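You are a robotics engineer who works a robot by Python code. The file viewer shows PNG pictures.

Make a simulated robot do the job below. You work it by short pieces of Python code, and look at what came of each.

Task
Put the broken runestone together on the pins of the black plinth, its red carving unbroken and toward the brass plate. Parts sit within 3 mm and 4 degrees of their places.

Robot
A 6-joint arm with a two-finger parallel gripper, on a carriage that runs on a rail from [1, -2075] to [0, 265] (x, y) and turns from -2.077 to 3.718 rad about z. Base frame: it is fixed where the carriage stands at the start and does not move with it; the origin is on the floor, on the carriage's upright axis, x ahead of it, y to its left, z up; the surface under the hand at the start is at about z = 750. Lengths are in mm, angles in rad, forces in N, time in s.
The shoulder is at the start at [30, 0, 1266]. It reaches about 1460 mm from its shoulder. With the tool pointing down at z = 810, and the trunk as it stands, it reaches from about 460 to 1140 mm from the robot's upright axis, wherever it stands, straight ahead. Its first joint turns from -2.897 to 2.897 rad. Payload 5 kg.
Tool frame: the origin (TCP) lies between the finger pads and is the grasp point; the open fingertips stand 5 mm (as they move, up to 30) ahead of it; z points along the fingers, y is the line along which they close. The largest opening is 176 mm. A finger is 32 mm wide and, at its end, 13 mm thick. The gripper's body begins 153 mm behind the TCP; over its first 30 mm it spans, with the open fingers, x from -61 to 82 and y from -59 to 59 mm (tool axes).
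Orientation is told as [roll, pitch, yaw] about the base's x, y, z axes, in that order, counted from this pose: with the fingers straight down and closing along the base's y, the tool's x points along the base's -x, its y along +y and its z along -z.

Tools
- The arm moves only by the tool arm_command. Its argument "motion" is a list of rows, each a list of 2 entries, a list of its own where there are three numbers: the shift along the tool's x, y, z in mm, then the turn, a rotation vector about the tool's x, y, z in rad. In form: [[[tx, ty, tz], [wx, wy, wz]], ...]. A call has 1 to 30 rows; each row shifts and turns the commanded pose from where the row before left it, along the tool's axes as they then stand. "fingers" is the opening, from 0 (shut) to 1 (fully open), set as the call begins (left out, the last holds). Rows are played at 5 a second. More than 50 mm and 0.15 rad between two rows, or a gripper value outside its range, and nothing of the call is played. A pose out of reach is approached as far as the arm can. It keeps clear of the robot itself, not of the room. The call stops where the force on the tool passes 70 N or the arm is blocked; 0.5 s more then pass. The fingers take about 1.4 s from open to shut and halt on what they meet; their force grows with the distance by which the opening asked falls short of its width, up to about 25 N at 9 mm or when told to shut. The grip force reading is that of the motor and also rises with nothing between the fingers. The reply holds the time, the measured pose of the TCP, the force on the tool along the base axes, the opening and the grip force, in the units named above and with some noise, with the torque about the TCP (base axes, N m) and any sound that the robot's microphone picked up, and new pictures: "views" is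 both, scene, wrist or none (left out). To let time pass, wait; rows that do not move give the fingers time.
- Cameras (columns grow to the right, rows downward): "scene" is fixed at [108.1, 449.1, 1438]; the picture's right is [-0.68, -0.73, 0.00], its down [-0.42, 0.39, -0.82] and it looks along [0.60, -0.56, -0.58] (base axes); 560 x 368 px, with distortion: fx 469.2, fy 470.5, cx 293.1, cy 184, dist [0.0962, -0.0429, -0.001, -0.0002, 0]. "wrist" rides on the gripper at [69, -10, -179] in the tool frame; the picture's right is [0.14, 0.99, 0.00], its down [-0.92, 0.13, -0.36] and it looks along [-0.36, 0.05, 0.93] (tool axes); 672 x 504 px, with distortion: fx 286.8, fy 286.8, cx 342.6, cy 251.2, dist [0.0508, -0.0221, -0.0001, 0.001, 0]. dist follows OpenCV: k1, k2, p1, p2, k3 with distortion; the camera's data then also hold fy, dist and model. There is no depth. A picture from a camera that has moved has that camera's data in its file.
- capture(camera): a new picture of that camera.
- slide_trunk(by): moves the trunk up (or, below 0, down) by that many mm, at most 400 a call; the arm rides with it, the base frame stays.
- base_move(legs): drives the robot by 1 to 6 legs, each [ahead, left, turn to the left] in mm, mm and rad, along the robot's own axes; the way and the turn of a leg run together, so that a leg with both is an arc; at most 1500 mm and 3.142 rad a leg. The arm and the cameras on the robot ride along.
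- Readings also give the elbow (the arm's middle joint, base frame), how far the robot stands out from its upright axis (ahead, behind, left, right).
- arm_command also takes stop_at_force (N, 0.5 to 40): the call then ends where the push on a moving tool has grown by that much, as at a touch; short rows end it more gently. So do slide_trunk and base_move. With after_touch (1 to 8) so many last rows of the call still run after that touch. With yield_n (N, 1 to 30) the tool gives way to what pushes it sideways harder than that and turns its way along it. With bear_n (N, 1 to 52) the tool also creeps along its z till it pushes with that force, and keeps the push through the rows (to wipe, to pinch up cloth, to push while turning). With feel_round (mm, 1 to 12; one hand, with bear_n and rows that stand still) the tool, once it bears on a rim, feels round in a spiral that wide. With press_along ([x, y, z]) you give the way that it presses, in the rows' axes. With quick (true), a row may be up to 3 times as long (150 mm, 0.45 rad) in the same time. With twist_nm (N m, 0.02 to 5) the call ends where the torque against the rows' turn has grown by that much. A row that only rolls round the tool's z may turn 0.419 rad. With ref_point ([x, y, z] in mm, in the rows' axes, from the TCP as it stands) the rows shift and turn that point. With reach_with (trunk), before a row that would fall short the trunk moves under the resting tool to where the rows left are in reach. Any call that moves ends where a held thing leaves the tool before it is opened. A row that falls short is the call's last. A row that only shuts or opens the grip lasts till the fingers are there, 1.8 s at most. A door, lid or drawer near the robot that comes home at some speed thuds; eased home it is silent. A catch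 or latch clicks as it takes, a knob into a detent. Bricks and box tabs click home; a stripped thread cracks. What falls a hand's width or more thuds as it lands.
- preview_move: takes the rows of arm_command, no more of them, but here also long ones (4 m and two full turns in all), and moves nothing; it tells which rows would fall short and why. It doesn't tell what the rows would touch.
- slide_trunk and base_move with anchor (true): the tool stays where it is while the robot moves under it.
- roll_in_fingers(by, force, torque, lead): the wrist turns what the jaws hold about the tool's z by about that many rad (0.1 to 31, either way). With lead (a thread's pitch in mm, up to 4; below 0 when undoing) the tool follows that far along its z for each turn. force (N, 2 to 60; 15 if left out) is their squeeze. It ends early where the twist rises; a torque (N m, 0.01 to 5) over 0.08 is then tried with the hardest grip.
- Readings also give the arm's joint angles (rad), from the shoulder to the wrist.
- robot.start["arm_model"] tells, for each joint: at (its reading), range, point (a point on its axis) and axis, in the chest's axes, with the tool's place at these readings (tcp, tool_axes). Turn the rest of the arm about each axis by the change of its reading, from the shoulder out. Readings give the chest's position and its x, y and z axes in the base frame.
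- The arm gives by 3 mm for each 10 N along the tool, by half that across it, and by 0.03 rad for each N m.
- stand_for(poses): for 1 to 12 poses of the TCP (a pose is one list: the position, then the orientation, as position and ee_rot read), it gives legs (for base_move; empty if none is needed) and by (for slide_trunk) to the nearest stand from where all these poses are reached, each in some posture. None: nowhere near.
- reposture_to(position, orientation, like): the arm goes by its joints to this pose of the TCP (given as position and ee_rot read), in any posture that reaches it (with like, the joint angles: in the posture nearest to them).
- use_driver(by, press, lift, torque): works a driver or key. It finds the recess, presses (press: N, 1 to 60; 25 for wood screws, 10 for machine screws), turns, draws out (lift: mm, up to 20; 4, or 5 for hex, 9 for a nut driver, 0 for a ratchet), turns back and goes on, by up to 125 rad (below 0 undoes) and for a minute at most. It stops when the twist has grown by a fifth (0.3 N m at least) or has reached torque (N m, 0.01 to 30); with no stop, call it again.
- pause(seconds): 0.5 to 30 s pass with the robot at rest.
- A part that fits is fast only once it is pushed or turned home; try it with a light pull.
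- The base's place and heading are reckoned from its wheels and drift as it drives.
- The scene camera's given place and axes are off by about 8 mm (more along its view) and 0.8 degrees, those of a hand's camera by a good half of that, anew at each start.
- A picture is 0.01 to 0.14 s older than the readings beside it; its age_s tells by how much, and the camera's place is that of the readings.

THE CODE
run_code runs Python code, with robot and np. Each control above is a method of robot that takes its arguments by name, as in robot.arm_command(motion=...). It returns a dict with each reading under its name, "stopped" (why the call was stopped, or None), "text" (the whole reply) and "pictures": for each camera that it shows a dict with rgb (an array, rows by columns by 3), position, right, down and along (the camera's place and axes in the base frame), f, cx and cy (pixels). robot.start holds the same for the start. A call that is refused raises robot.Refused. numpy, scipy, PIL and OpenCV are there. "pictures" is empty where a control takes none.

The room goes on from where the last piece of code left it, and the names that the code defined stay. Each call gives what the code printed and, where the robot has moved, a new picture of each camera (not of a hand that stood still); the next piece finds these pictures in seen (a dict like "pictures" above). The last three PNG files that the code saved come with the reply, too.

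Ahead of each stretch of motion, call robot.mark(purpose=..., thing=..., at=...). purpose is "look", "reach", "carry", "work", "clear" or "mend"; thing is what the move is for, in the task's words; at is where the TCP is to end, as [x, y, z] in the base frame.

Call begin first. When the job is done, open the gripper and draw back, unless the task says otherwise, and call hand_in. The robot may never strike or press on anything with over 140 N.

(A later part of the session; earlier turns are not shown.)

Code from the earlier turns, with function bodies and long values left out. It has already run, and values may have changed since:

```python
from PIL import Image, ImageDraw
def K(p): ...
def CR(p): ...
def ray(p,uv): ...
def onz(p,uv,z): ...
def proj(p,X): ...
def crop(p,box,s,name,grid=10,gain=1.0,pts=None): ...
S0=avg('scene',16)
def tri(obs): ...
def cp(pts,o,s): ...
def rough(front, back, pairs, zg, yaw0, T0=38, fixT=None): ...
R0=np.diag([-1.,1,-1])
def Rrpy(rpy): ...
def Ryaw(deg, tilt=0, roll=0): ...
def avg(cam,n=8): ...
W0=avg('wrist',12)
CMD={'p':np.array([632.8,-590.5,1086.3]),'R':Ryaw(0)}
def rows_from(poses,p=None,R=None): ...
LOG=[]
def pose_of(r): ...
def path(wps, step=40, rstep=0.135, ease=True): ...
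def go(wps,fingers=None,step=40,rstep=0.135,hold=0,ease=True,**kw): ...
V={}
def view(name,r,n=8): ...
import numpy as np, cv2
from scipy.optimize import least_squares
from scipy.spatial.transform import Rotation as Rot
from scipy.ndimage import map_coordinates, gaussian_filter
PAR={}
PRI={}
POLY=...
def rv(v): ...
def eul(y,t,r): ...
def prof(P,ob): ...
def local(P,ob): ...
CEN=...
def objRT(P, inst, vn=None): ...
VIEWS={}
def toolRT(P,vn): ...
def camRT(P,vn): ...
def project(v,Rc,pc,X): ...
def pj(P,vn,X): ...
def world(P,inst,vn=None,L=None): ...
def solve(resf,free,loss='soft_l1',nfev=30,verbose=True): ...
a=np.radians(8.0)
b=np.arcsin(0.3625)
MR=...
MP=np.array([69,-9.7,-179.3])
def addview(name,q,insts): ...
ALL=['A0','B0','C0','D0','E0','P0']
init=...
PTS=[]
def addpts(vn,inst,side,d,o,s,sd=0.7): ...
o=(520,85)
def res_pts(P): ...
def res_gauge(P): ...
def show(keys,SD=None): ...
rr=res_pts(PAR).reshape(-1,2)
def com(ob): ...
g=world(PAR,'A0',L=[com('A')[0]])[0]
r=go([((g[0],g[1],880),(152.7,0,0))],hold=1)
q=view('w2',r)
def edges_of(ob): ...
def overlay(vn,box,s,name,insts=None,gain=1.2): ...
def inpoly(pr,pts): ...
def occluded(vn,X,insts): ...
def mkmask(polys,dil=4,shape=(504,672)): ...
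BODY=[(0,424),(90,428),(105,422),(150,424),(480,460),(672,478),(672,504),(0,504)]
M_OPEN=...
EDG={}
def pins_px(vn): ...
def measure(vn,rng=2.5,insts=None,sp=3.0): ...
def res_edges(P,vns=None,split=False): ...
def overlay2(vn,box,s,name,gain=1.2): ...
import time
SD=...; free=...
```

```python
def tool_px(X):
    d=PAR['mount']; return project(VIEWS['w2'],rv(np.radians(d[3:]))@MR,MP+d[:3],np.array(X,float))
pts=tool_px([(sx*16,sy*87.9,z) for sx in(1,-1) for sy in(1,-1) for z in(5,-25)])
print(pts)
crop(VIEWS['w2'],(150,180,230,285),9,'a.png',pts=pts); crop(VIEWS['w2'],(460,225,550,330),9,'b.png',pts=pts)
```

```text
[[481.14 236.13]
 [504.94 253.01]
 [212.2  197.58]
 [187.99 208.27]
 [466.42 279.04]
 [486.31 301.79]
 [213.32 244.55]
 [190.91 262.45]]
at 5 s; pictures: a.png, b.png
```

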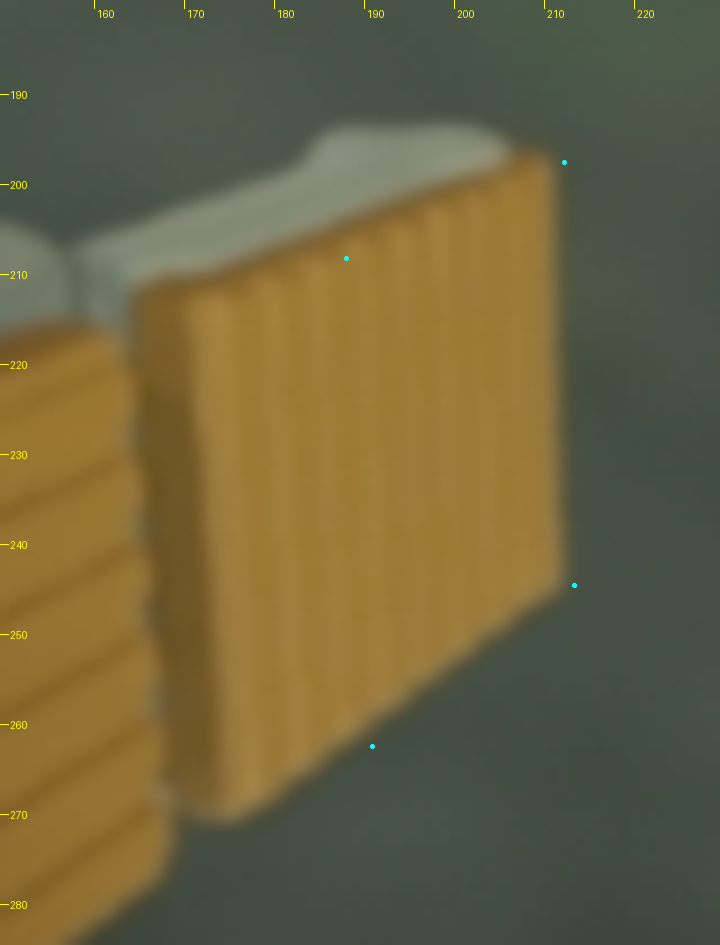

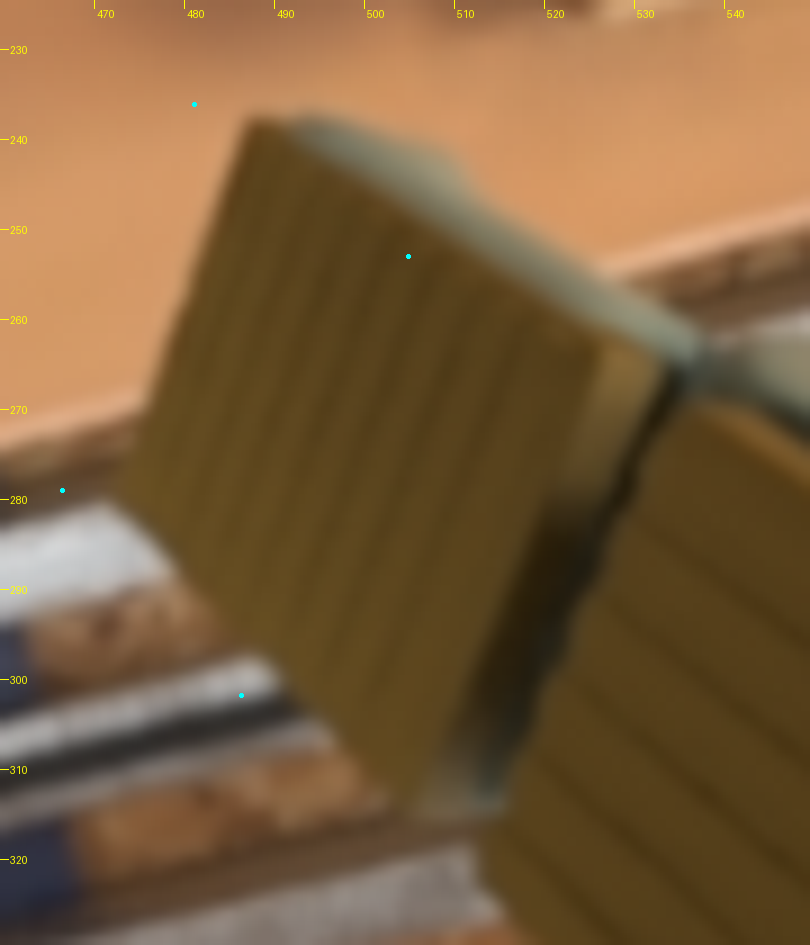

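```python
PADUV=np.array([(487,237.6),(526.7,261.5),(210.8,196.3),(170.3,211.3),(471.5,280.5),(505,315),(212.3,244.5),(174,271)])
PAR['pad']=np.array([16,89.5,5,-40.]); PRI['pad']=(PAR['pad'].copy(),np.array([.7,1,1.5,10]))
def res_pad(P):
    d=P['mount']; a,b,z0,z1=P['pad']
    X=np.array([(sx*a,sy*b,z) for sx in(1,-1) for sy in(1,-1) for z in(z0,z1)])
    return ((project(VIEWS['w2'],rv(np.radians(d[3:]))@MR,MP+d[:3],X)-PADUV)/.7).ravel()
def res_all(P): return np.r_[res_edges(P),res_pts(P)*.4,res_gauge(P),res_pad(P)]
SD=solve(res_all,list(PAR.keys()),loss='cauchy',nfev=12)
show(['scene','mount','pad','A0','B0','P0','Pdim','T','d_w0','d_w1','d_w2'],SD); print(res_pad(PAR)*.7)
g=world(PAR,'A0',L=[(42,0,45)])[0]; print(g)
```

```text
cost 119.1 n 1743
scene [ 4.85  1.65 -1.56 -0.62  0.26  0.62] ('+-', array([2.41, 2.9 , 2.79, 0.13, 0.12, 0.13]))
mount [-6.61 -1.5   2.05  0.35 -0.21 -0.41] ('+-', array([0.53, 0.39, 1.55, 0.08, 0.08, 0.11]))
pad [ 16.26  90.45   4.66 -38.5 ] ('+-', array([0.23, 0.62, 1.29, 1.35]))
A0 [ 726.62 -199.65  781.72  153.28    0.1    -0.25] ('+-', array([0.54, 0.48, 1.61, 0.16, 0.43, 0.25]))
B0 [ 555.92 -140.57  789.77  103.61    0.28    0.2 ] ('+-', array([0.63, 0.76, 1.6 , 0.17, 0.42, 0.16]))
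P0 [965.45 117.56 779.12   5.94  -0.     0.  ] ('+-', array([1.4 , 1.34, 1.65, 0.18, 0.02, 0.02]))
Pdim [220.38 109.05  28.62] ('+-', array([1.03, 0.48, 0.28]))
T [36.31] ('+-', array([0.12]))
d_w0 [ 0.05 -0.15 -0.12 -0.08 -0.03  0.  ] ('+-', array([0.43, 0.44, 0.43, 0.08, 0.09, 0.08]))
d_w1 [-0.63  0.53  0.06  0.03  0.05  0.01] ('+-', array([0.36, 0.36, 0.36, 0.08, 0.08, 0.07]))
d_w2 [ 0.56 -0.39  0.05 -0.02  0.01  0.03] ('+-', array([0.39, 0.38, 0.36, 0.09, 0.09, 0.07]))
[ 0.17 -1.44 -0.5   1.08 -1.58 -0.62 -0.07  0.65  0.21 -0.63 -0.9   0.45 -1.88 -0.75  0.61  0.53]
[ 729.24 -201.05  796.73]
at 5 s; pictures: none, as the robot has not moved
```

```python
robot.mark(purpose='reach',thing='right foot piece of the runestone',at=[729,-201,797])
r=go([((729.2,-201.0,797),(153.3,0,0))],fingers=0.36,step=22,hold=1)
q=view('w3',r); addview('w3',q,ALL); PRI['d_w3']=PRI['d_w2']
overlay2('w3',(0,0,672,504),2,'a.png')
```

```text
6 rows; stopped None | pos [ 730.3 -202.3  797.4] err [ 1.1 -1.3  0.4] rot err deg [-0.33 -0.02 -0.03] | F [-0.3, 0.7, 0.4] T [0.0, -0.06, -0.02] w 62.7 0.0 j [0.279, 1.004, 0.0, 1.894, -0.021, 0.244, -2.932]
w3 reading vs camera pose [-0.49 -0.21  1.87] [ 0.03  0.1  -0.06]
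at 7 s; pictures: scene, wrist, a.png
```

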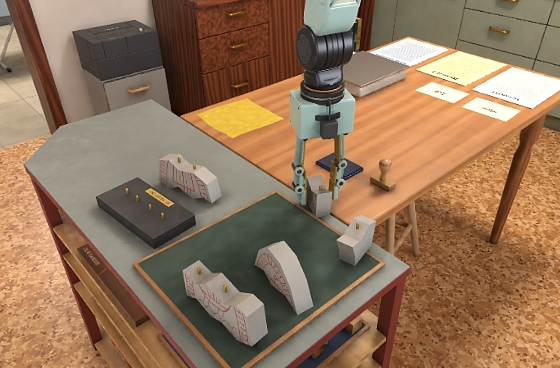

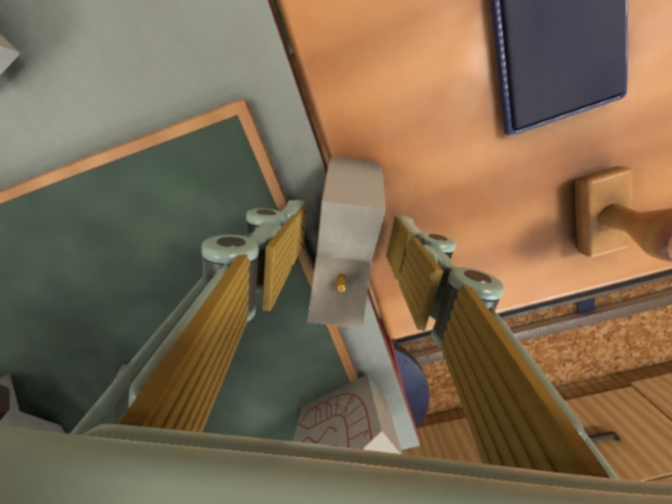

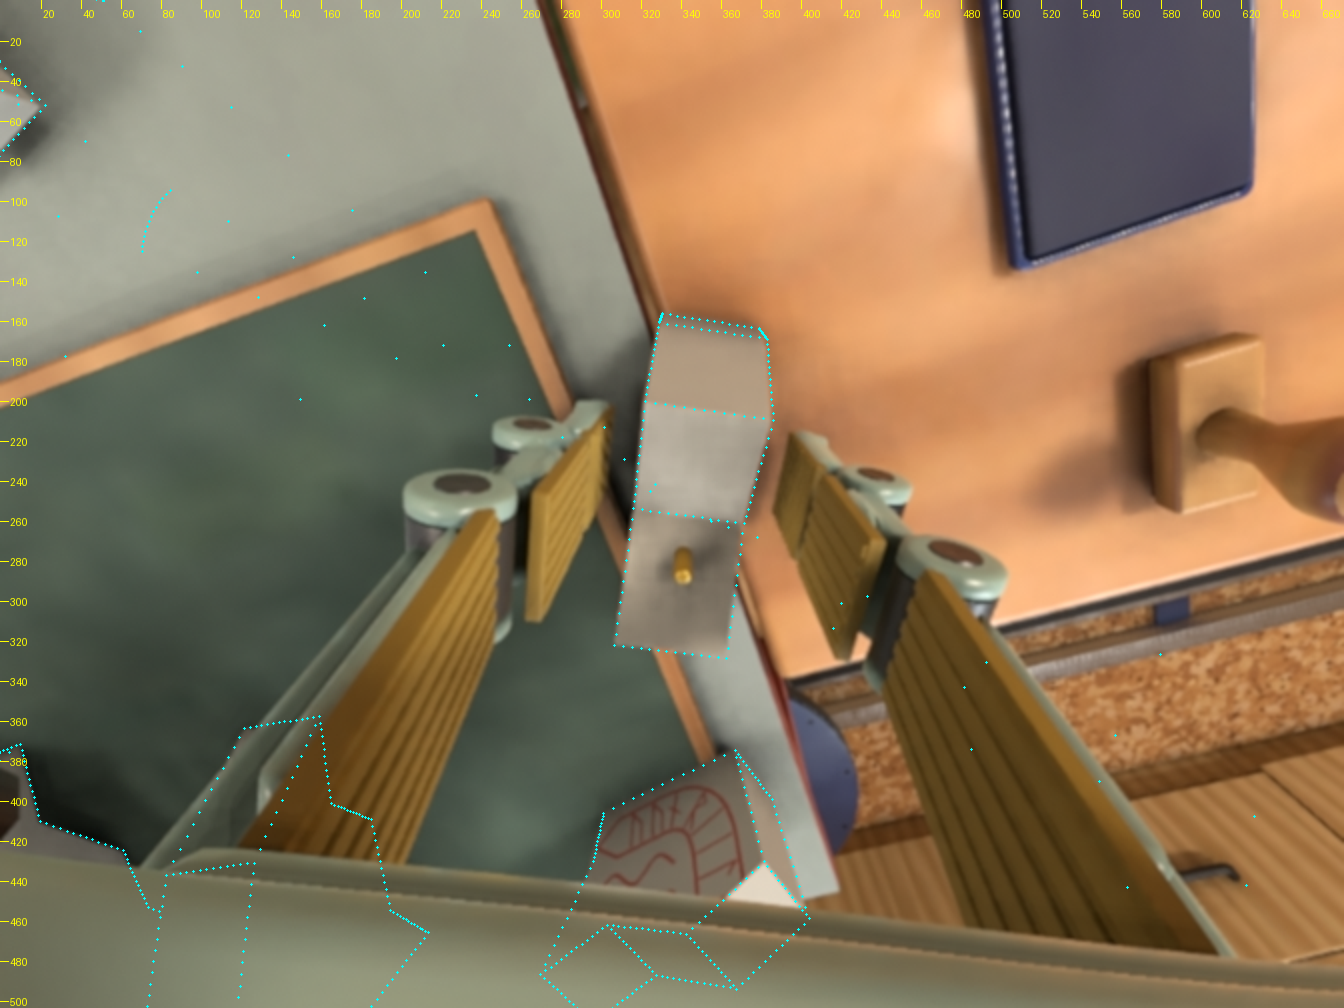

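```python
M_63=mkmask([BODY,[(306,199),(284,198),(276,208),(245,209),(245,236),(200,237),(202,277),(68,434),(204,434),(255,320),(272,311),(307,240)],
 [(393,214),(412,216),(424,233),(456,238),(455,268),(504,280),(498,312),(620,480),(486,470),(430,335),(416,330),(385,255)]],3)
VIEWS['w3']['mask']=M_63; VIEWS['w3']['skip']=('P0','D0','C0')
def grip(f,n=1):
    r=robot.arm_command(motion=[[[0,0,0],[0,0,0]]]*n,fingers=f); LOG.append(r)
    p,R=pose_of(r); print('stopped',r['stopped'],'pos',p,'err',p-CMD['p'],'rot err',np.degrees(Rot.from_matrix(R@CMD['R'].T).as_rotvec()),'F',r['wrist_force'],'T',r['ft_torque'],'w',r['gripper_width'],r['gripper_force']); return r
r=grip(0.0); print(r['text'])
q=view('w4',r)
crop(q,(200,120,500,400),4,'a.png',grid=20)
```

```text
stopped None pos [ 730.  -202.3  797.2] err [ 0.8 -1.3  0.2] rot err [-0.08 -0.28 -0.15] F [0.2, -0.5, 0.2] T [-0.02, 0.03, -0.02] w 36.0 23.9
time_s: 8.1
position: [730.0, -202.3, 797.2]
ee_rot: [-0.001, 0.005, 2.673]
wrist_force: [0.2, -0.5, 0.2]
mean force: [0.16, 0.12, 0.19]
ft_torque: [-0.02, 0.03, -0.02]
gripper_width: 36.0
gripper_force: 23.9
joint angles: [0.281, 1.004, 0.0, 1.897, -0.002, 0.237, -2.953]
elbow: [581.4, -160.8, 1576.1]
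joints allow a turn about the tool's z of: [5.934, 0.0]
trunk travel left (down, up): [-233.0, 117.0]
robot x, y, heading: [0.2, 1.2, 0.003]
stands out: [815.0, 247.0, 495.0, 2305.0]
chest position: [0.4, -0.2, 1266.0]
chest axes: [[1.0, 0.0, 0.0], [0.0, 1.0, 0.0], [0.0, 0.0, 1.0]]
at 8 s; pictures: scene, wrist, a.png
```

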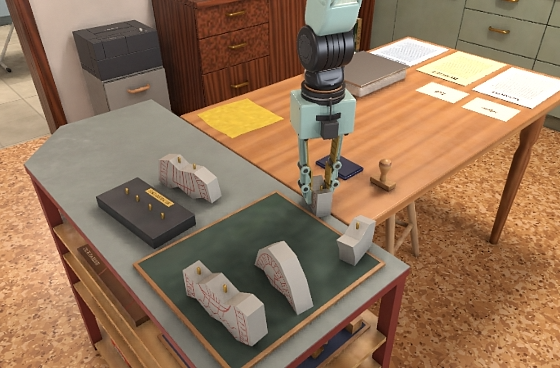

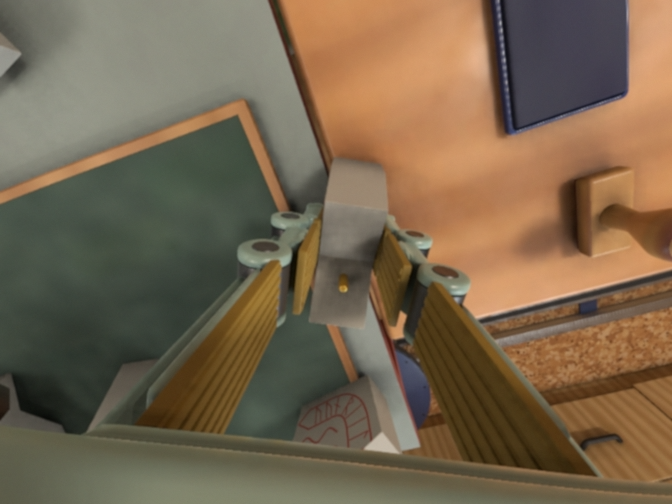

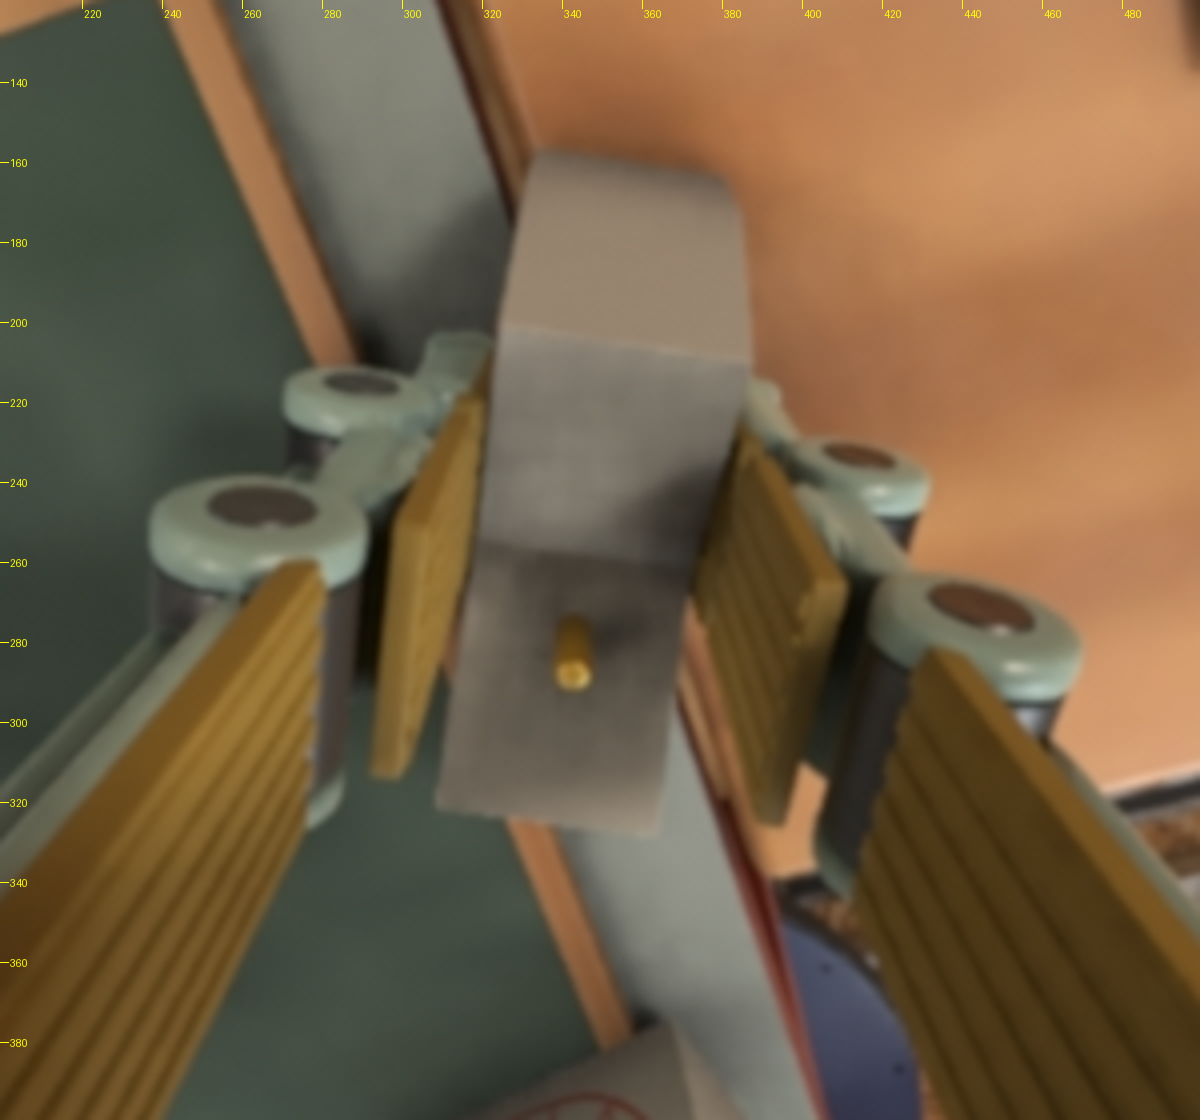

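```python
M_36=mkmask([BODY,[(323,203),(306,202),(302,212),(270,211),(270,238),(236,240),(237,279),(100,426),(228,436),(287,322),(300,315),(319,262)],
 [(386,213),(395,214),(401,229),(432,234),(430,262),(470,272),(463,306),(602,478),(468,468),(402,335),(388,327),(372,270)]],2)
def held_init(new,old,vn):
    R,t=objRT(PAR,old); Rt,pt=toolRT(PAR,vn); F=np.diag([-1.,1,-1])
    Rh=F@Rt.T@R; c=F@Rt.T@(t+R@CEN[old[0]]-pt)
    y,tl,ro=Rot.from_matrix(Rh).as_euler('ZYX',degrees=True)
    PAR[new]=np.array([c[0],0,c[2],0,tl,0]); PRI[new]=(PAR[new].copy(),np.array([3,.5,3,.25,2,.25]))
    print(new,'from the rest pose',c,y,tl,ro)
_add=addview
def addview(name,q,insts,mask=None,skip=()):
    _add(name,q,insts); q['skip']=skip
    if q['cam']=='wrist': PRI['d_'+name]=(np.zeros(6),np.array([.45,.45,.45,.11,.11,.11]))
    if mask is not None: q['mask']=mask
addview('w4',V['w4'],['Ah','B0','C0','E0'],M_36,skip=('C0',))
held_init('Ah','A0','w4')
for rng in(3,2):
    print(measure('w3',rng),measure('w4',rng))
    SD=solve(res_all,list(PAR.keys()),loss='cauchy',nfev=8)
show(['scene','mount','pad','A0','Ah','B0','P0','Pdim','T','d_w0','d_w1','d_w2','d_w3','d_w4'],SD)
a3=cv2.cvtColor(V['w3']['rgb'].astype(np.float32),cv2.COLOR_RGB2GRAY); a4=cv2.cvtColor(V['w4']['rgb'].astype(np.float32),cv2.COLOR_RGB2GRAY)
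for sl in [np.s_[20:150,450:660],np.s_[60:220,20:260]]: print(cv2.phaseCorrelate(a3[sl].copy(),a4[sl].copy(),cv2.createHanningWindow(a3[sl].shape[::-1],cv2.CV_32F)))
def sim(p,a,X):
    Rt=Ryaw(*a); d=PAR['mount']; return project(VIEWS['w2'],Rt@rv(np.radians(d[3:]))@MR,np.array(p)+Rt@(MP+d[:3]),X)
pinsW=world(PAR,'P0',L=[(u,0,7) for u in(-69,-23,23,69)])
for p,a in [((900,0,930),70),((930,30,930),55),((950,50,925),40),((960,40,925),20),((980,60,920),20)]:
    uv=sim(p,(a,0,0),pinsW); print(p,a,uv.ravel(),[M_36[min(503,int(v)),int(u)] for u,v in uv])
```

```text
w4 reading vs camera pose [-0.31 -0.96  1.13] [ 0.02  0.24 -0.  ]
Ah from the rest pose [  4.34  -1.33 -16.03] 0.12378640127985294 -0.07671880774186739 -0.23324627935013373
238 225
cost 192.8 n 2224
235 226
cost 166.6 n 2222
scene [ 3.38  0.5  -0.7  -0.55  0.25  0.71] ('+-', array([2.07, 2.61, 2.62, 0.12, 0.11, 0.12]))
mount [-6.48 -1.75  1.96  0.33 -0.26 -0.49] ('+-', array([0.47, 0.35, 1.37, 0.07, 0.08, 0.1 ]))
pad [ 16.18  90.42   4.58 -38.79] ('+-', array([0.24, 0.57, 1.24, 1.26]))
A0 [ 726.92 -199.52  781.62  153.4    -0.03   -0.19] ('+-', array([0.43, 0.34, 1.36, 0.13, 0.32, 0.19]))
Ah [  4.28   0.05 -16.76  -0.24   0.4   -0.08] ('+-', array([0.44, 0.19, 1.35, 0.13, 0.35, 0.21]))
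B0 [ 555.65 -140.54  789.58  103.72   -0.33    0.15] ('+-', array([0.53, 0.57, 1.36, 0.15, 0.31, 0.15]))
P0 [965.06 118.4  779.25   6.03   0.     0.  ] ('+-', array([1.15, 1.1 , 1.48, 0.17, 0.02, 0.02]))
Pdim [220.58 109.07  28.64] ('+-', array([0.9 , 0.45, 0.28]))
T [36.29] ('+-', array([0.1]))
d_w0 [ 0.09 -0.17 -0.14 -0.1  -0.05 -0.01] ('+-', array([0.43, 0.43, 0.43, 0.08, 0.09, 0.07]))
d_w1 [-0.61  0.45  0.    0.04  0.05  0.02] ('+-', array([0.34, 0.33, 0.35, 0.08, 0.07, 0.06]))
d_w2 [ 0.7  -0.26  0.03  0.   -0.01  0.06] ('+-', array([0.27, 0.26, 0.28, 0.07, 0.07, 0.05]))
d_w3 [-0.08 -0.12  0.   -0.02 -0.01 -0.03] ('+-', array([0.28, 0.26, 0.31, 0.09, 0.08, 0.06]))
d_w4 [-0.1   0.1   0.09 -0.02  0.03 -0.03] ('+-', array([0.33, 0.29, 0.34, 0.08, 0.1 , 0.08]))
((0.9395733298787974, 0.1883737836222963), 0.6945597410529075)
((0.2858367131485835, 0.031316388095206094), 0.9217802511652311)
(900, 0, 930) 70 [366.26 284.86 331.59 294.38 297.86 303.71 264.89 312.88] [np.False_, np.False_, np.True_, np.True_]
(930, 30, 930) 55 [401.64 247.35 368.36 266.16 336.9  283.99 306.97 300.99] [np.True_, np.False_, np.False_, np.True_]
(950, 50, 925) 40 [418.77 209.14 388.87 238.03 361.36 264.67 335.85 289.43] [np.False_, np.True_, np.False_, np.False_]
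(960, 40, 925) 20 [433.41 179.34 413.06 218.16 394.81 253.14 378.31 284.97] [np.False_, np.False_, np.True_, np.True_]
(980, 60, 920) 20 [430.15 152.58 408.92 194.8  390.02 232.56 373.01 266.67] [np.False_, np.False_, np.True_, np.True_]
at 8 s; pictures: none, as the robot has not moved
```

```python
def tool_for(held,Rs,ts):
    # tool pose that puts the held piece's stone frame at Rs,ts
    x=PAR[held]; R=eul(*x[3:]); t=x[:3]-R@CEN[held[0]]; F=np.diag([-1.,1,-1])
    Rt=Rs@(F@R).T; pt=ts-Rt@F@t
    e=Rot.from_matrix(Rt@R0).as_euler('ZYX',degrees=True)
    return pt,np.array([e[0],e[1],-e[2]])
Rs,ts=objRT(PAR,'P0'); pt,at=tool_for('Ah',Rs,ts); print(pt,at)
print(np.abs(Ryaw(20,3,2)-eul(20,3,-2)@R0).max())
robot.mark(purpose='carry',thing='right foot piece to the pins of the plinth',at=pt.round().tolist())
r=go([((730,-198,850),(152,0,0)),((770,-140,925),(125,0,0)),((900,20,935),(55,0,0)),((990,108,910),(13,0,0)),(pt+[0,0,48],(at[0],0,0))],hold=2)
q=view('w5',r); addview('w5',q,['Ah','P0','D0'],M_36)
overlay2('w5',(0,0,672,504),2,'a.png',gain=1.3)
```

```text
[1005.45  122.57  825.98] [ 6.27 -0.4  -0.08]
2.220446049250313e-16
24 rows; stopped None | pos [1007.6  121.4  872.4] err [ 2.15 -1.17 -1.58] rot err deg [ 0.11  0.01 -0.02] | F [-0.1, 1.2, -3.1] T [0.0, 0.02, 0.0] w 36.0 24.4 j [-0.122, 1.143, 0.0, 1.176, 0.002, 0.822, 0.012]
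w5 reading vs camera pose [-0.66  0.17  1.19] [ 0.03  0.11 -0.02]
at 13 s; pictures: scene, wrist, a.png
```

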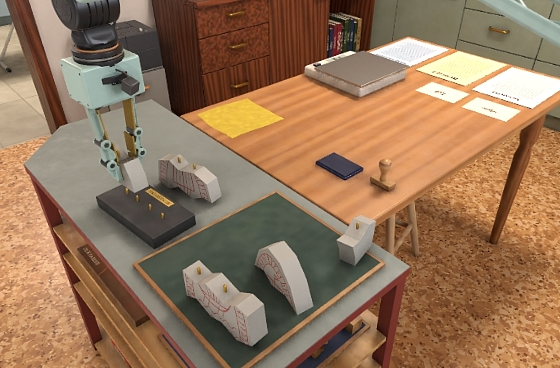

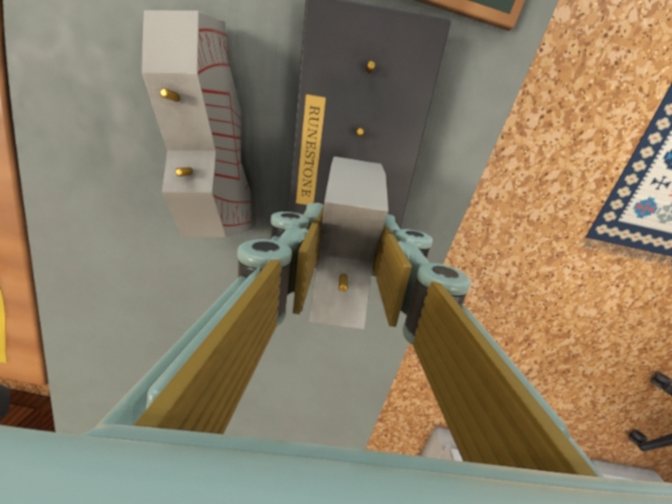

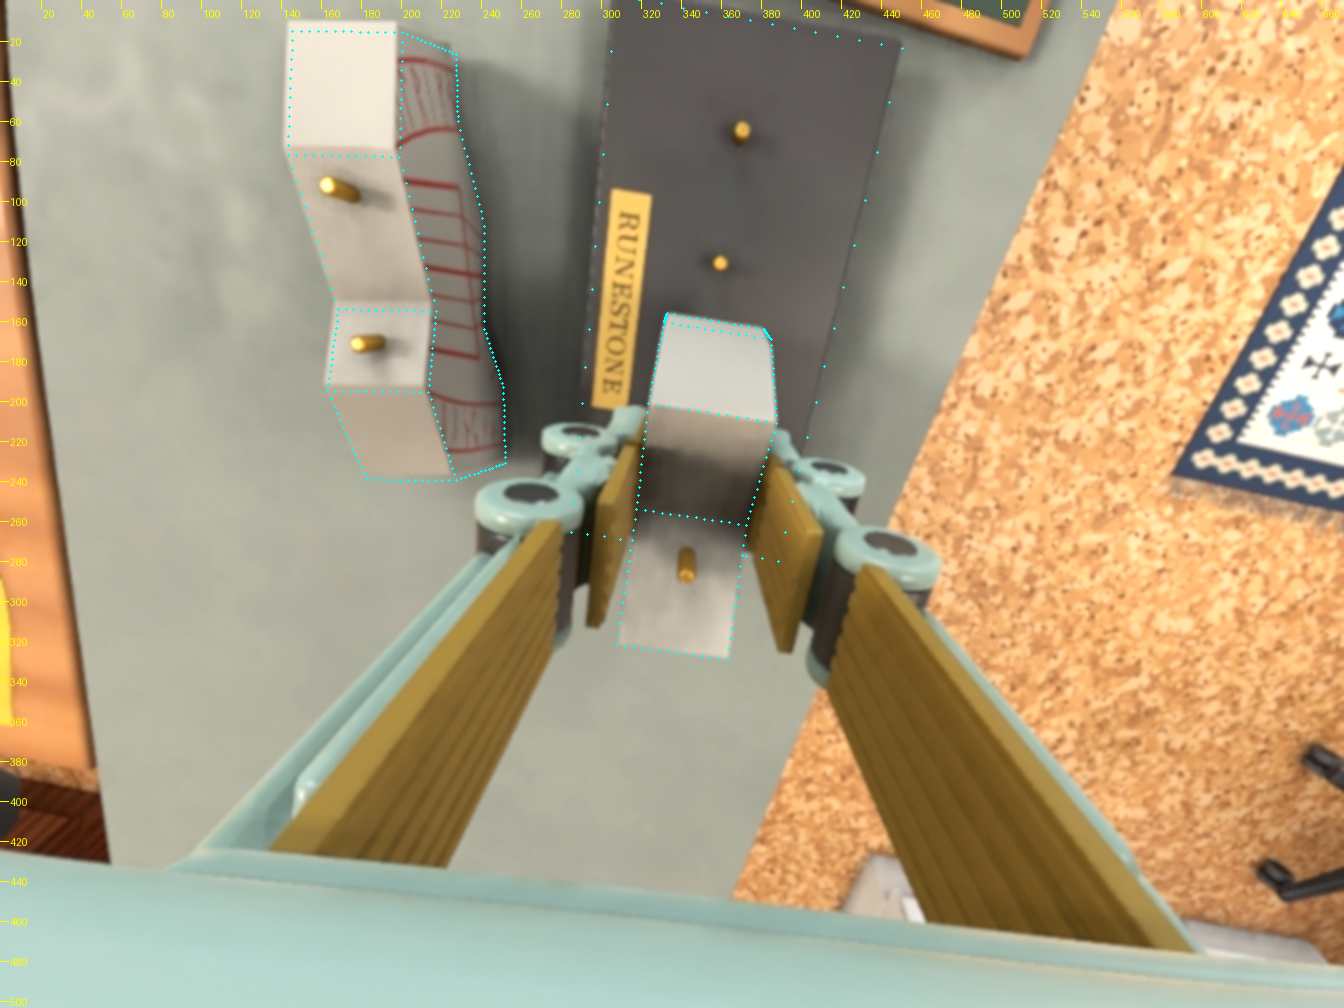

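```python
def sview(name,tool,insts,polys=None,skip=(),n=12):
    q=avg('scene',n); q['tool']=tool; addview(name,q,insts,None if polys is None else mkmask(polys,1,(368,560)),skip); return q
s5=sview('s5','w5',['Ah','P0','D0'],skip=('D0',))
# coarse shift for this view first
keep=PRI['d_w5']; PRI['d_w5']=(np.zeros(6),np.array([5,5,3,.3,.3,.5]))
VIEWS['w5']['insts']=['Ah','P0','D0']
for rng in(6,4,2):
    measure('w5',rng,insts=['P0','D0']); solve(lambda P:res_edges(P,['w5']),['d_w5'],loss='cauchy'); print(PAR['d_w5'])
measure('w5',2); PRI['d_w5']=keep
SD=solve(res_all,list(PAR.keys()),loss='soft',nfev=12)
for vn in VIEWS:
    if vn!='s5': measure(vn,2 if vn[0]=='w' else 1.5)
SD=solve(res_all,list(PAR.keys()),loss='cauchy',nfev=10)
show(['scene','mount','pad','A0','Ah','B0','D0','P0','Pdim','T','b0','bm','d_w0','d_w1','d_w2','d_w3','d_w4','d_w5'],SD)
for k,d in res_edges(PAR,split=True).items(): print(k,len(d),round(float(np.sqrt(np.mean(d**2))),2),round(float(np.median(abs(d))),2),end=' | ')
overlay2('w5',(130,0,460,340),4,'a.png',gain=1.3); overlay2('s5',(85,130,230,255),9,'b.png',gain=1.3)
```

```text
cost 275.9 n 411
[ 1.99  1.76 -0.41 -0.06 -0.12  0.1 ]
cost 105.5 n 408
[ 1.83  1.94  0.05 -0.04 -0.24  0.12]
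cost 88.3 n 402
[ 1.87  1.94  0.02 -0.04 -0.22  0.11]
cost 244.3 n 2731
cost 232.8 n 2721
scene [ 4.86 -1.   -3.96 -0.63  0.23  0.71] ('+-', array([1.47, 1.94, 2.07, 0.11, 0.1 , 0.07]))
mount [-7.07 -1.52  3.22  0.33 -0.26 -0.51] ('+-', array([0.35, 0.29, 1.26, 0.06, 0.06, 0.06]))
pad [ 16.1   89.72   4.23 -38.54] ('+-', array([0.21, 0.42, 1.21, 1.25]))
A0 [ 726.45 -199.65  781.71  153.44    0.1    -0.12] ('+-', array([0.33, 0.29, 1.33, 0.09, 0.32, 0.19]))
Ah [  4.44   0.16 -16.95  -0.15   0.87  -0.2 ] ('+-', array([0.36, 0.18, 1.32, 0.09, 0.31, 0.19]))
B0 [ 555.99 -141.15  789.32  103.8    -0.26    0.26] ('+-', array([0.41, 0.47, 1.33, 0.12, 0.3 , 0.15]))
D0 [974.99  -7.43 798.65 194.54   3.03   0.02] ('+-', array([1.05, 0.44, 1.67, 0.09, 0.44, 0.1 ]))
P0 [963.47 117.12 779.38   6.05  -0.     0.  ] ('+-', array([0.55, 0.45, 1.35, 0.09, 0.02, 0.02]))
Pdim [219.69 109.62  28.4 ] ('+-', array([0.76, 0.2 , 0.27]))
T [36.02] ('+-', array([0.06]))
b0 [-84.53  -0.  ] ('+-', array([0.31, 0.01]))
bm [-7.49  0.  ] ('+-', array([0.29, 0.01]))
d_w0 [ 0.04 -0.04 -0.15 -0.07 -0.04  0.01] ('+-', array([0.42, 0.43, 0.42, 0.07, 0.09, 0.07]))
d_w1 [-0.59  0.39 -0.2   0.01  0.07  0.03] ('+-', array([0.33, 0.32, 0.32, 0.07, 0.07, 0.05]))
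d_w2 [ 0.63 -0.36 -0.09  0.01 -0.    0.05] ('+-', array([0.27, 0.24, 0.26, 0.07, 0.07, 0.05]))
d_w3 [-0.19 -0.21  0.16 -0.02 -0.01 -0.04] ('+-', array([0.27, 0.24, 0.3 , 0.09, 0.08, 0.06]))
d_w4 [-0.14  0.02  0.27 -0.01  0.04 -0.03] ('+-', array([0.32, 0.28, 0.33, 0.08, 0.1 , 0.08]))
d_w5 [ 0.23  0.19  0.   -0.07  0.    0.04] ('+-', array([0.42, 0.42, 0.36, 0.09, 0.1 , 0.07]))
('s0', 'B0') 48 0.24 0.12 | ('s0', 'C0') 101 0.25 0.09 | ('s0', 'P0') 101 0.26 0.15 | ('s0', 'D0') 58 0.31 0.17 | ('s0', 'A0') 35 0.28 0.13 | ('s0', 'E0') 59 0.1 0.05 | ('w0', 'B0') 62 0.33 0.14 | ('w0', 'A0') 24 0.4 0.09 | ('w1', 'B0') 66 0.33 0.1 | ('w1', 'C0') 23 0.11 0.06 | ('w1', 'P0') 44 0.14 0.13 | ('w1', 'D0') 96 0.25 0.12 | ('w1', 'A0') 75 0.24 0.11 | ('w1', 'E0') 71 0.13 0.06 | ('w2', 'B0') 115 0.27 0.11 | ('w2', 'C0') 23 0.13 0.07 | ('w2', 'P0') 33 0.46 0.4 | ('w2', 'D0') 111 0.15 0.09 | ('w2', 'A0') 94 0.18 0.1 | ('w2', 'E0') 86 0.18 0.06 | ('w3', 'B0') 78 0.31 0.18 | ('w3', 'A0') 159 0.33 0.15 | ('w4', 'Ah') 116 0.42 0.25 | ('w4', 'B0') 78 0.28 0.18 | ('w4', 'E0') 32 0.06 0.04 | ('w5', 'Ah') 108 0.36 0.15 | ('w5', 'D0') 257 0.23 0.12 | ('w5', 'P0') 142 0.67 0.24 |
at 13 s; pictures: a.png, b.png
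```

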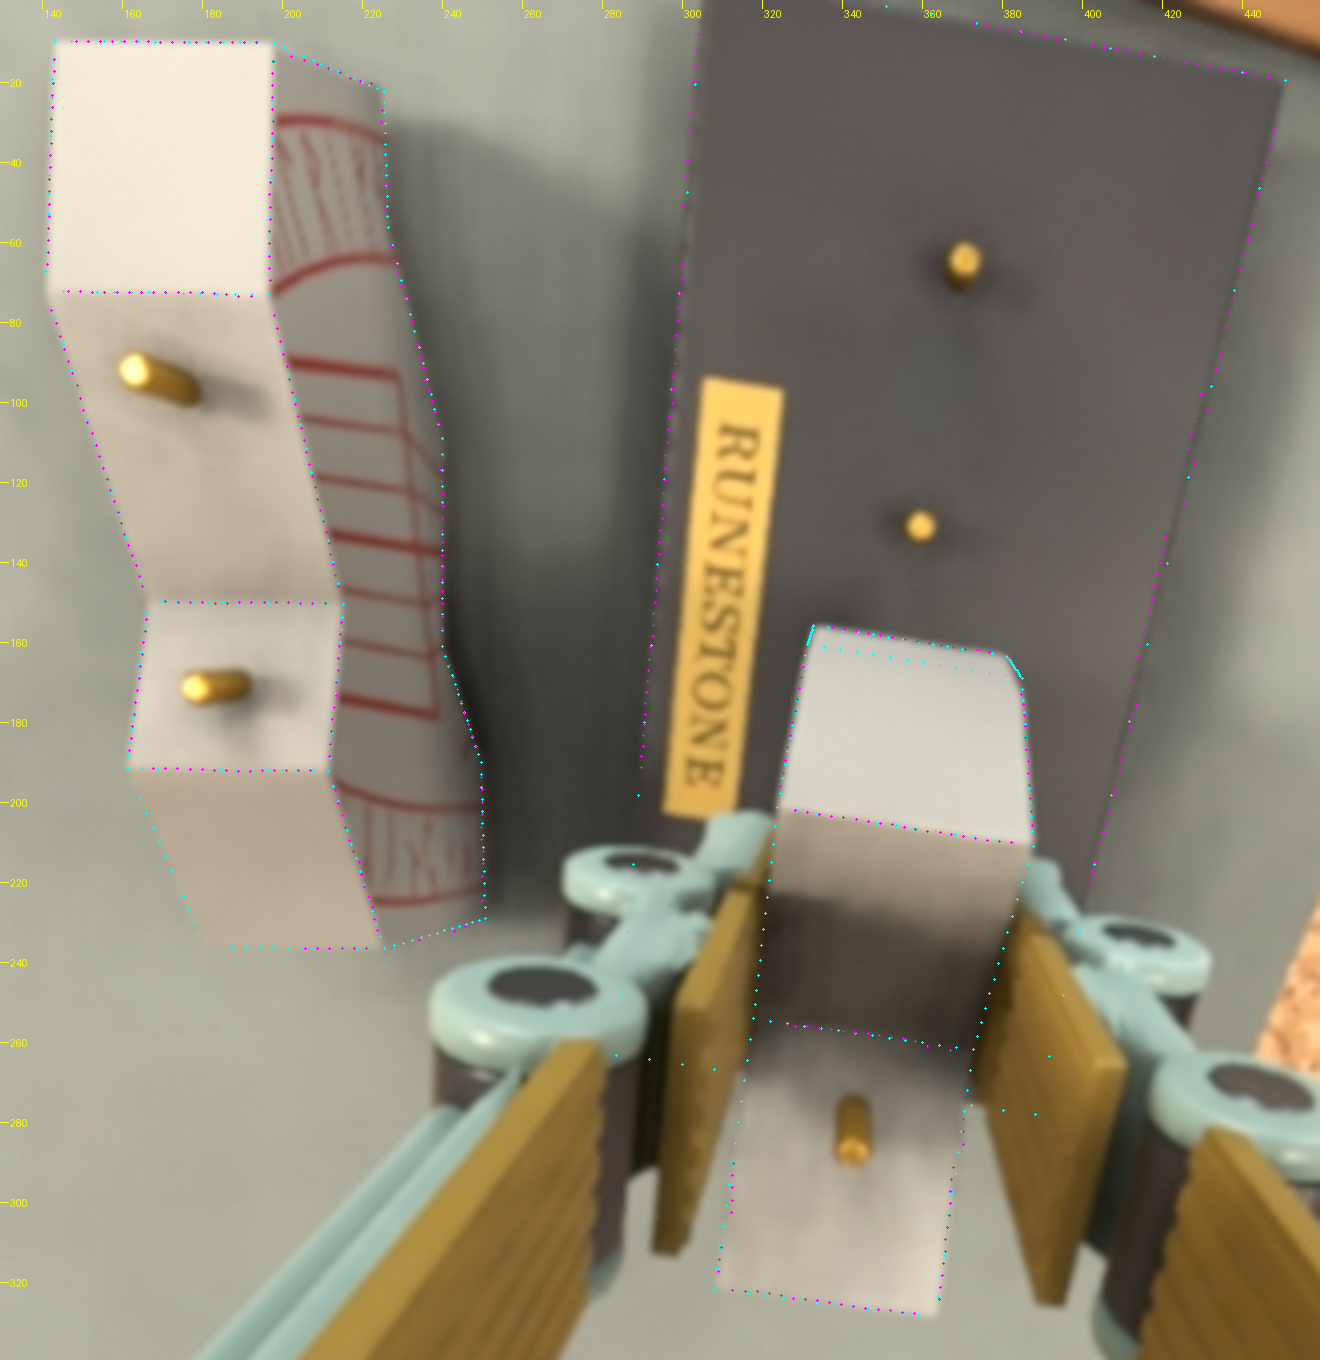

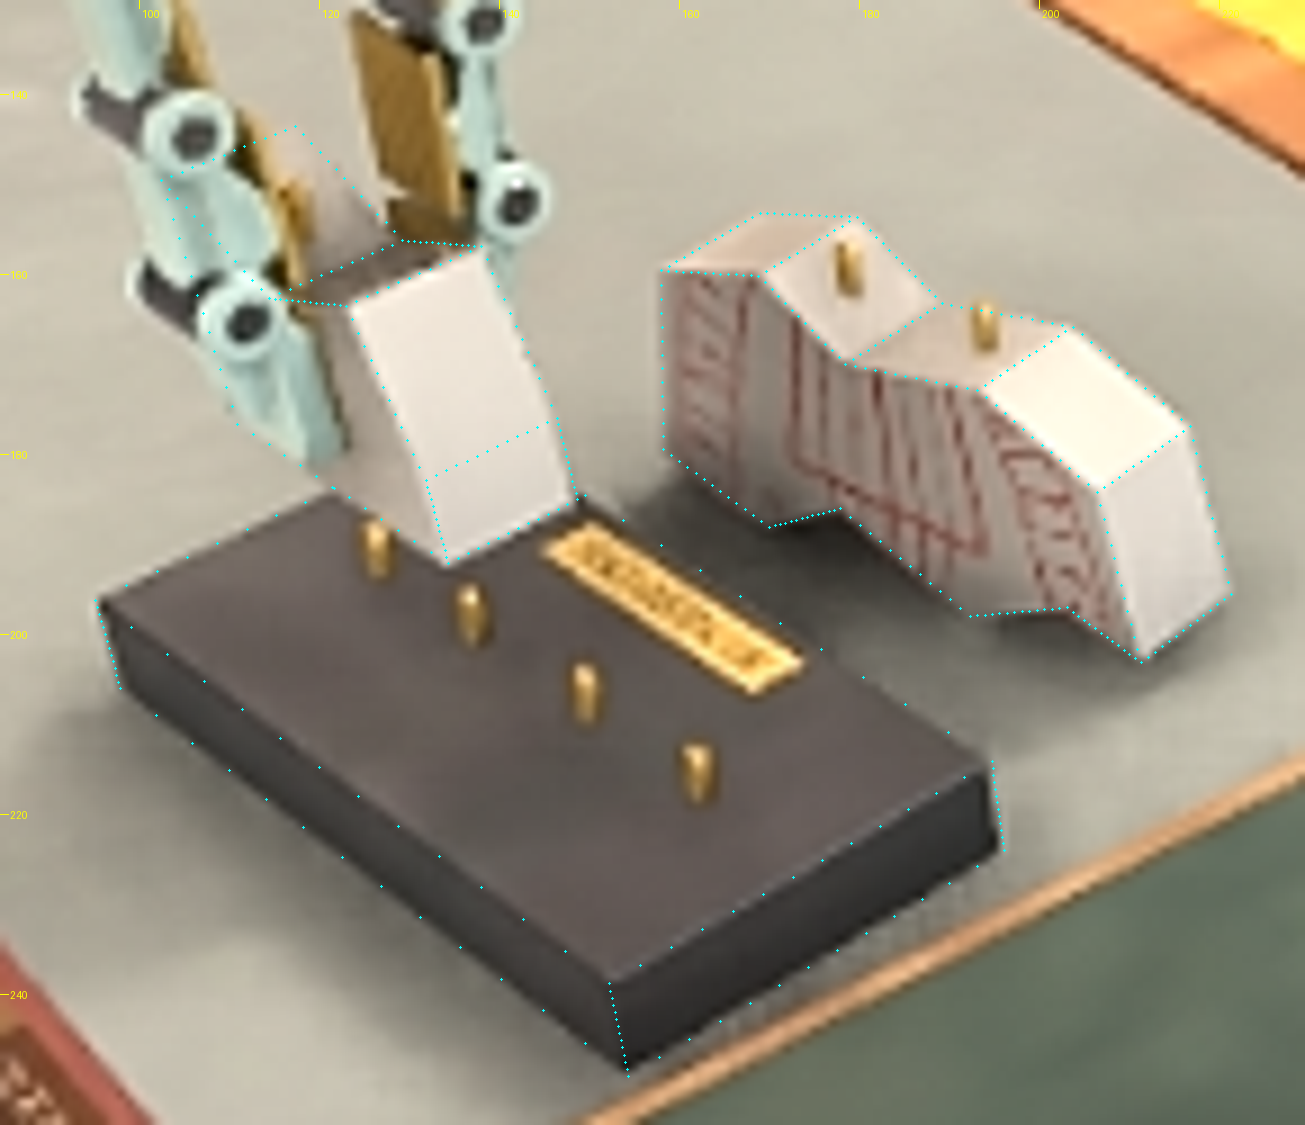

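```python
from scipy.special import erf
def surf_w(ob,u):
    if ob=='P': return 0.
    L={'A':'p','B':'p','C':'q','D':'r'}[ob]; pts=np.array([PAR[k] for k in sorted(PAR) if len(k)==2 and k[0]==L and k[1].isdigit()])
    return float(np.interp(u,pts[:,0],pts[:,1]))
def fitpin(obs,u0,v0=0,h0=15,r0=3.0,verbose=True):
    # obs: list of (view, instance); capsule on the top face
    ob=obs[0][1][0]; pat=[]
    for vn,inst in obs:
        w0=surf_w(ob,u0); uv=pj(PAR,vn,world(PAR,inst,vn,L=[(u0,v0,w0),(u0,v0,w0+h0)])); m=9 if vn[0]=='w' else 5
        x0,y0=np.floor(uv.min(0)-m).astype(int); x1,y1=np.ceil(uv.max(0)+m).astype(int)
        im=VIEWS[vn]['rgb'][y0:y1+1,x0:x1+1].astype(float); c=(im[...,0]-im[...,2])/(im.sum(-1)/3+60)
        yy,xx=np.mgrid[y0:y1+1,x0:x1+1]; pat.append((vn,inst,c.ravel(),np.c_[xx.ravel(),yy.ravel()]))
    def f(x):
        u,v,top,r=x; out=[]
        for vn,inst,c,Q in pat:
            X=world(PAR,inst,vn,L=[(u,v,surf_w(ob,u)),(u,v,top-r*.6)]); uv=pj(PAR,vn,X); Rc,pc=camRT(PAR,vn)
            rp=r*VIEWS[vn]['f']/((X[1]-pc)@Rc[:,2]); d=uv[1]-uv[0]; t=np.clip((Q-uv[0])@d/(d@d+1e-9),0,1)
            dist=np.linalg.norm(Q-uv[0]-t[:,None]*d,axis=1); m=.5*(1-erf((dist-rp)/((1.2 if vn[0]=='w' else .9)*1.414)))
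            A=np.c_[m,m*t,np.ones_like(m)]; k=np.linalg.lstsq(A,c,rcond=None)[0]; out.append((A@k-c)/0.03)
        return np.r_[np.concatenate(out),(x[1]-v0)/5,(x[3]-r0)/.5]
    s=least_squares(f,[u0,v0,surf_w(ob,u0)+h0,r0],loss='soft_l1')
    if verbose: print(ob,[o[0] for o in obs],'u,v,top,r',s.x,'base',round(surf_w(ob,s.x[0]),1))
    return s.x
for u in(-69,-22): fitpin([('w5','P0'),('s0','P0')],u); fitpin([('s0','P0')],u); fitpin([('w5','P0')],u)
for u in(26,68): fitpin([('s0','P0')],u)
fitpin([('w1','A0'),('w2','A0'),('w3','A0'),('s0','A0')],62)
fitpin([('w1','B0'),('s0','B0')],-46)
fitpin([('w5','D0'),('w1','D0'),('s0','D0')],-30); fitpin([('w5','D0'),('w1','D0'),('s0','D0')],20)
fitpin([('s0','C0')],-68); fitpin([('s0','C0')],8)
def pin_tip_local(vn,uv,w):
    Rc,pc=camRT(PAR,vn); R,t=objRT(PAR,'P0'); v=VIEWS[vn]
    n=cv2.undistortPoints(np.array([[uv]],float),K(v),np.array(v['dist']))[0,0]; d=R.T@Rc@np.r_[n,1]; c=R.T@(pc-t)
    return c+d*(w-c[2])/d[2]
for uv in cp([(706,377),(784,389),(664,812)],(130,0),4): print('plate',pin_tip_local('w5',uv,1))
for uv in cp([(496,459),(546,431),(760,574),(712,603)],(90,140),9): print('plate s',pin_tip_local('s0',uv,1))
```

```text
P ['w5', 's0'] u,v,top,r [-71.25   0.29  12.86   3.08] base 0.0
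P ['s0'] u,v,top,r [-65.01  -2.31  10.27   4.37] base 0.0
P ['w5'] u,v,top,r [-66.55  -0.77  33.61   2.94] base 0.0
P ['w5', 's0'] u,v,top,r [-24.41   0.3   13.38   3.26] base 0.0
P ['s0'] u,v,top,r [-18.34  -2.61  10.58   4.34] base 0.0
P ['w5'] u,v,top,r [-24.57   0.52   2.15   3.58] base 0.0
P ['s0'] u,v,top,r [30.28 -2.53  9.64  4.32] base 0.0
P ['s0'] u,v,top,r [72.67 -2.69 10.46  4.6 ] base 0.0
A ['w1', 'w2', 'w3', 's0'] u,v,top,r [61.93  0.03 69.66  2.67] base 56.7
B ['w1', 's0'] u,v,top,r [-45.25  -1.31  84.04   2.41] base 68.1
D ['w5', 'w1', 's0'] u,v,top,r [-26.28   0.21 207.33   2.6 ] base 193.6
D ['w5', 'w1', 's0'] u,v,top,r [ 21.93   0.25 208.96   2.7 ] base 194.5
C ['s0'] u,v,top,r [-65.93   1.27 140.25   3.09] base 119.4
C ['s0'] u,v,top,r [  9.14   0.77 136.17   2.82] base 124.5
plate [-45.46 -47.9    1.  ]
plate [-45.79 -31.83   1.  ]
plate [ 45.04 -48.49   1.  ]
plate s [ 45.65 -32.28   1.  ]
plate s [ 46.88 -48.27   1.  ]
plate s [-45.07 -47.67   1.  ]
plate s [-46.07 -32.43   1.  ]
at 13 s; pictures: none, as the robot has not moved
```

```python
def cur_err(vn):
    Rt,pt=toolRT(PAR,vn); v=VIEWS[vn]
    return pt-v['cmdp'], np.degrees(Rot.from_matrix(Rt@v['cmdR'].T).as_rotvec())
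def stone_frame(du=0,dv=0.25,dw=0):
    Rs,ts=objRT(PAR,'P0'); return Rs,ts+Rs@np.array([du,dv,dw])
def rel(inst,vn,ref=None,at=None):
    # offset of a piece from its place, in the plinth's axes, at a point of the piece
    Rs,ts=ref or stone_frame(); R,t=objRT(PAR,inst,vn); c=CEN[inst[0]] if at is None else np.array(at,float)
    return Rs.T@(R@c+t-ts)-c, Rot.from_matrix(Rs.T@R).as_euler('ZYX',degrees=True)
e,er=cur_err('w5'); print(e,er, rel('Ah','w5',at=(45,0,0)))
pt,at=tool_for('Ah',*stone_frame()); print(pt,at)
r=go([(pt-e+[0,0,19],(at[0]-er[2],at[1]*.7,0))],step=14,hold=2)
q=view('w6',r); addview('w6',q,['Ah','P0','D0'],M_36)
def quick(vn,free,rngs=(3,2)):
    for rng in rngs:
        measure(vn,rng); SD=solve(lambda P:res_edges(P,[vn]),free,loss='cauchy',verbose=False)
    return SD
quick('w6',['d_w6']); print(PAR['d_w6'])
def refit(fixed=(),nfev=6):
    return solve(res_all,[k for k in PAR if k not in fixed],loss='cauchy',nfev=nfev)
SD=refit(); show(['mount','Ah','P0','d_w5','d_w6'],SD)
print(cur_err('w6'),rel('Ah','w6',at=(45,0,0)))
overlay2('w6',(130,0,460,340),4,'a.png',gain=1.3)
```

```text
[ 2.06 -0.9  -0.98] [0.05 0.07 0.01] (array([ 3.19, -0.24, 46.67]), array([ 0.07,  0.94, -0.14]))
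[1003.55  121.39  826.26] [ 6.21 -0.88 -0.2 ]
5 rows; stopped None | pos [1001.5  121.3  847.6] err [ 0.   -0.98  1.36] rot err deg [0.04 0.16 0.11] | F [0.0, -0.4, -2.6] T [0.02, 0.05, 0.01] w 36.0 24.8 j [-0.124, 1.162, 0.0, 1.201, 0.002, 0.77, 0.012]
w6 reading vs camera pose [ 0.12 -0.48 -1.09] [-0.03  0.04 -0.02]
[-0.15  0.73 -0.43 -0.09 -0.01  0.03]
cost 294.8 n 3243
mount [-6.99 -1.41  3.31  0.34 -0.28 -0.49] ('+-', array([0.33, 0.28, 1.25, 0.06, 0.06, 0.06]))
Ah [  4.35   0.2  -16.86  -0.14   0.93  -0.24] ('+-', array([0.35, 0.18, 1.31, 0.08, 0.31, 0.17]))
P0 [963.42 116.89 779.49   6.04  -0.     0.  ] ('+-', array([0.4 , 0.35, 1.33, 0.08, 0.02, 0.02]))
d_w5 [ 0.29 -0.16  0.24 -0.05 -0.01  0.04] ('+-', array([0.32, 0.32, 0.3 , 0.08, 0.09, 0.06]))
d_w6 [-0.07  0.39 -0.2  -0.06 -0.01  0.02] ('+-', array([0.32, 0.31, 0.29, 0.08, 0.08, 0.06]))
(array([-0.01, -0.84,  0.61]), array([-0.04,  0.16,  0.12])) (array([-2.44,  0.35, 20.54]), array([ 0.13,  0.48, -0.26]))
at 15 s; pictures: scene, wrist, a.png
```

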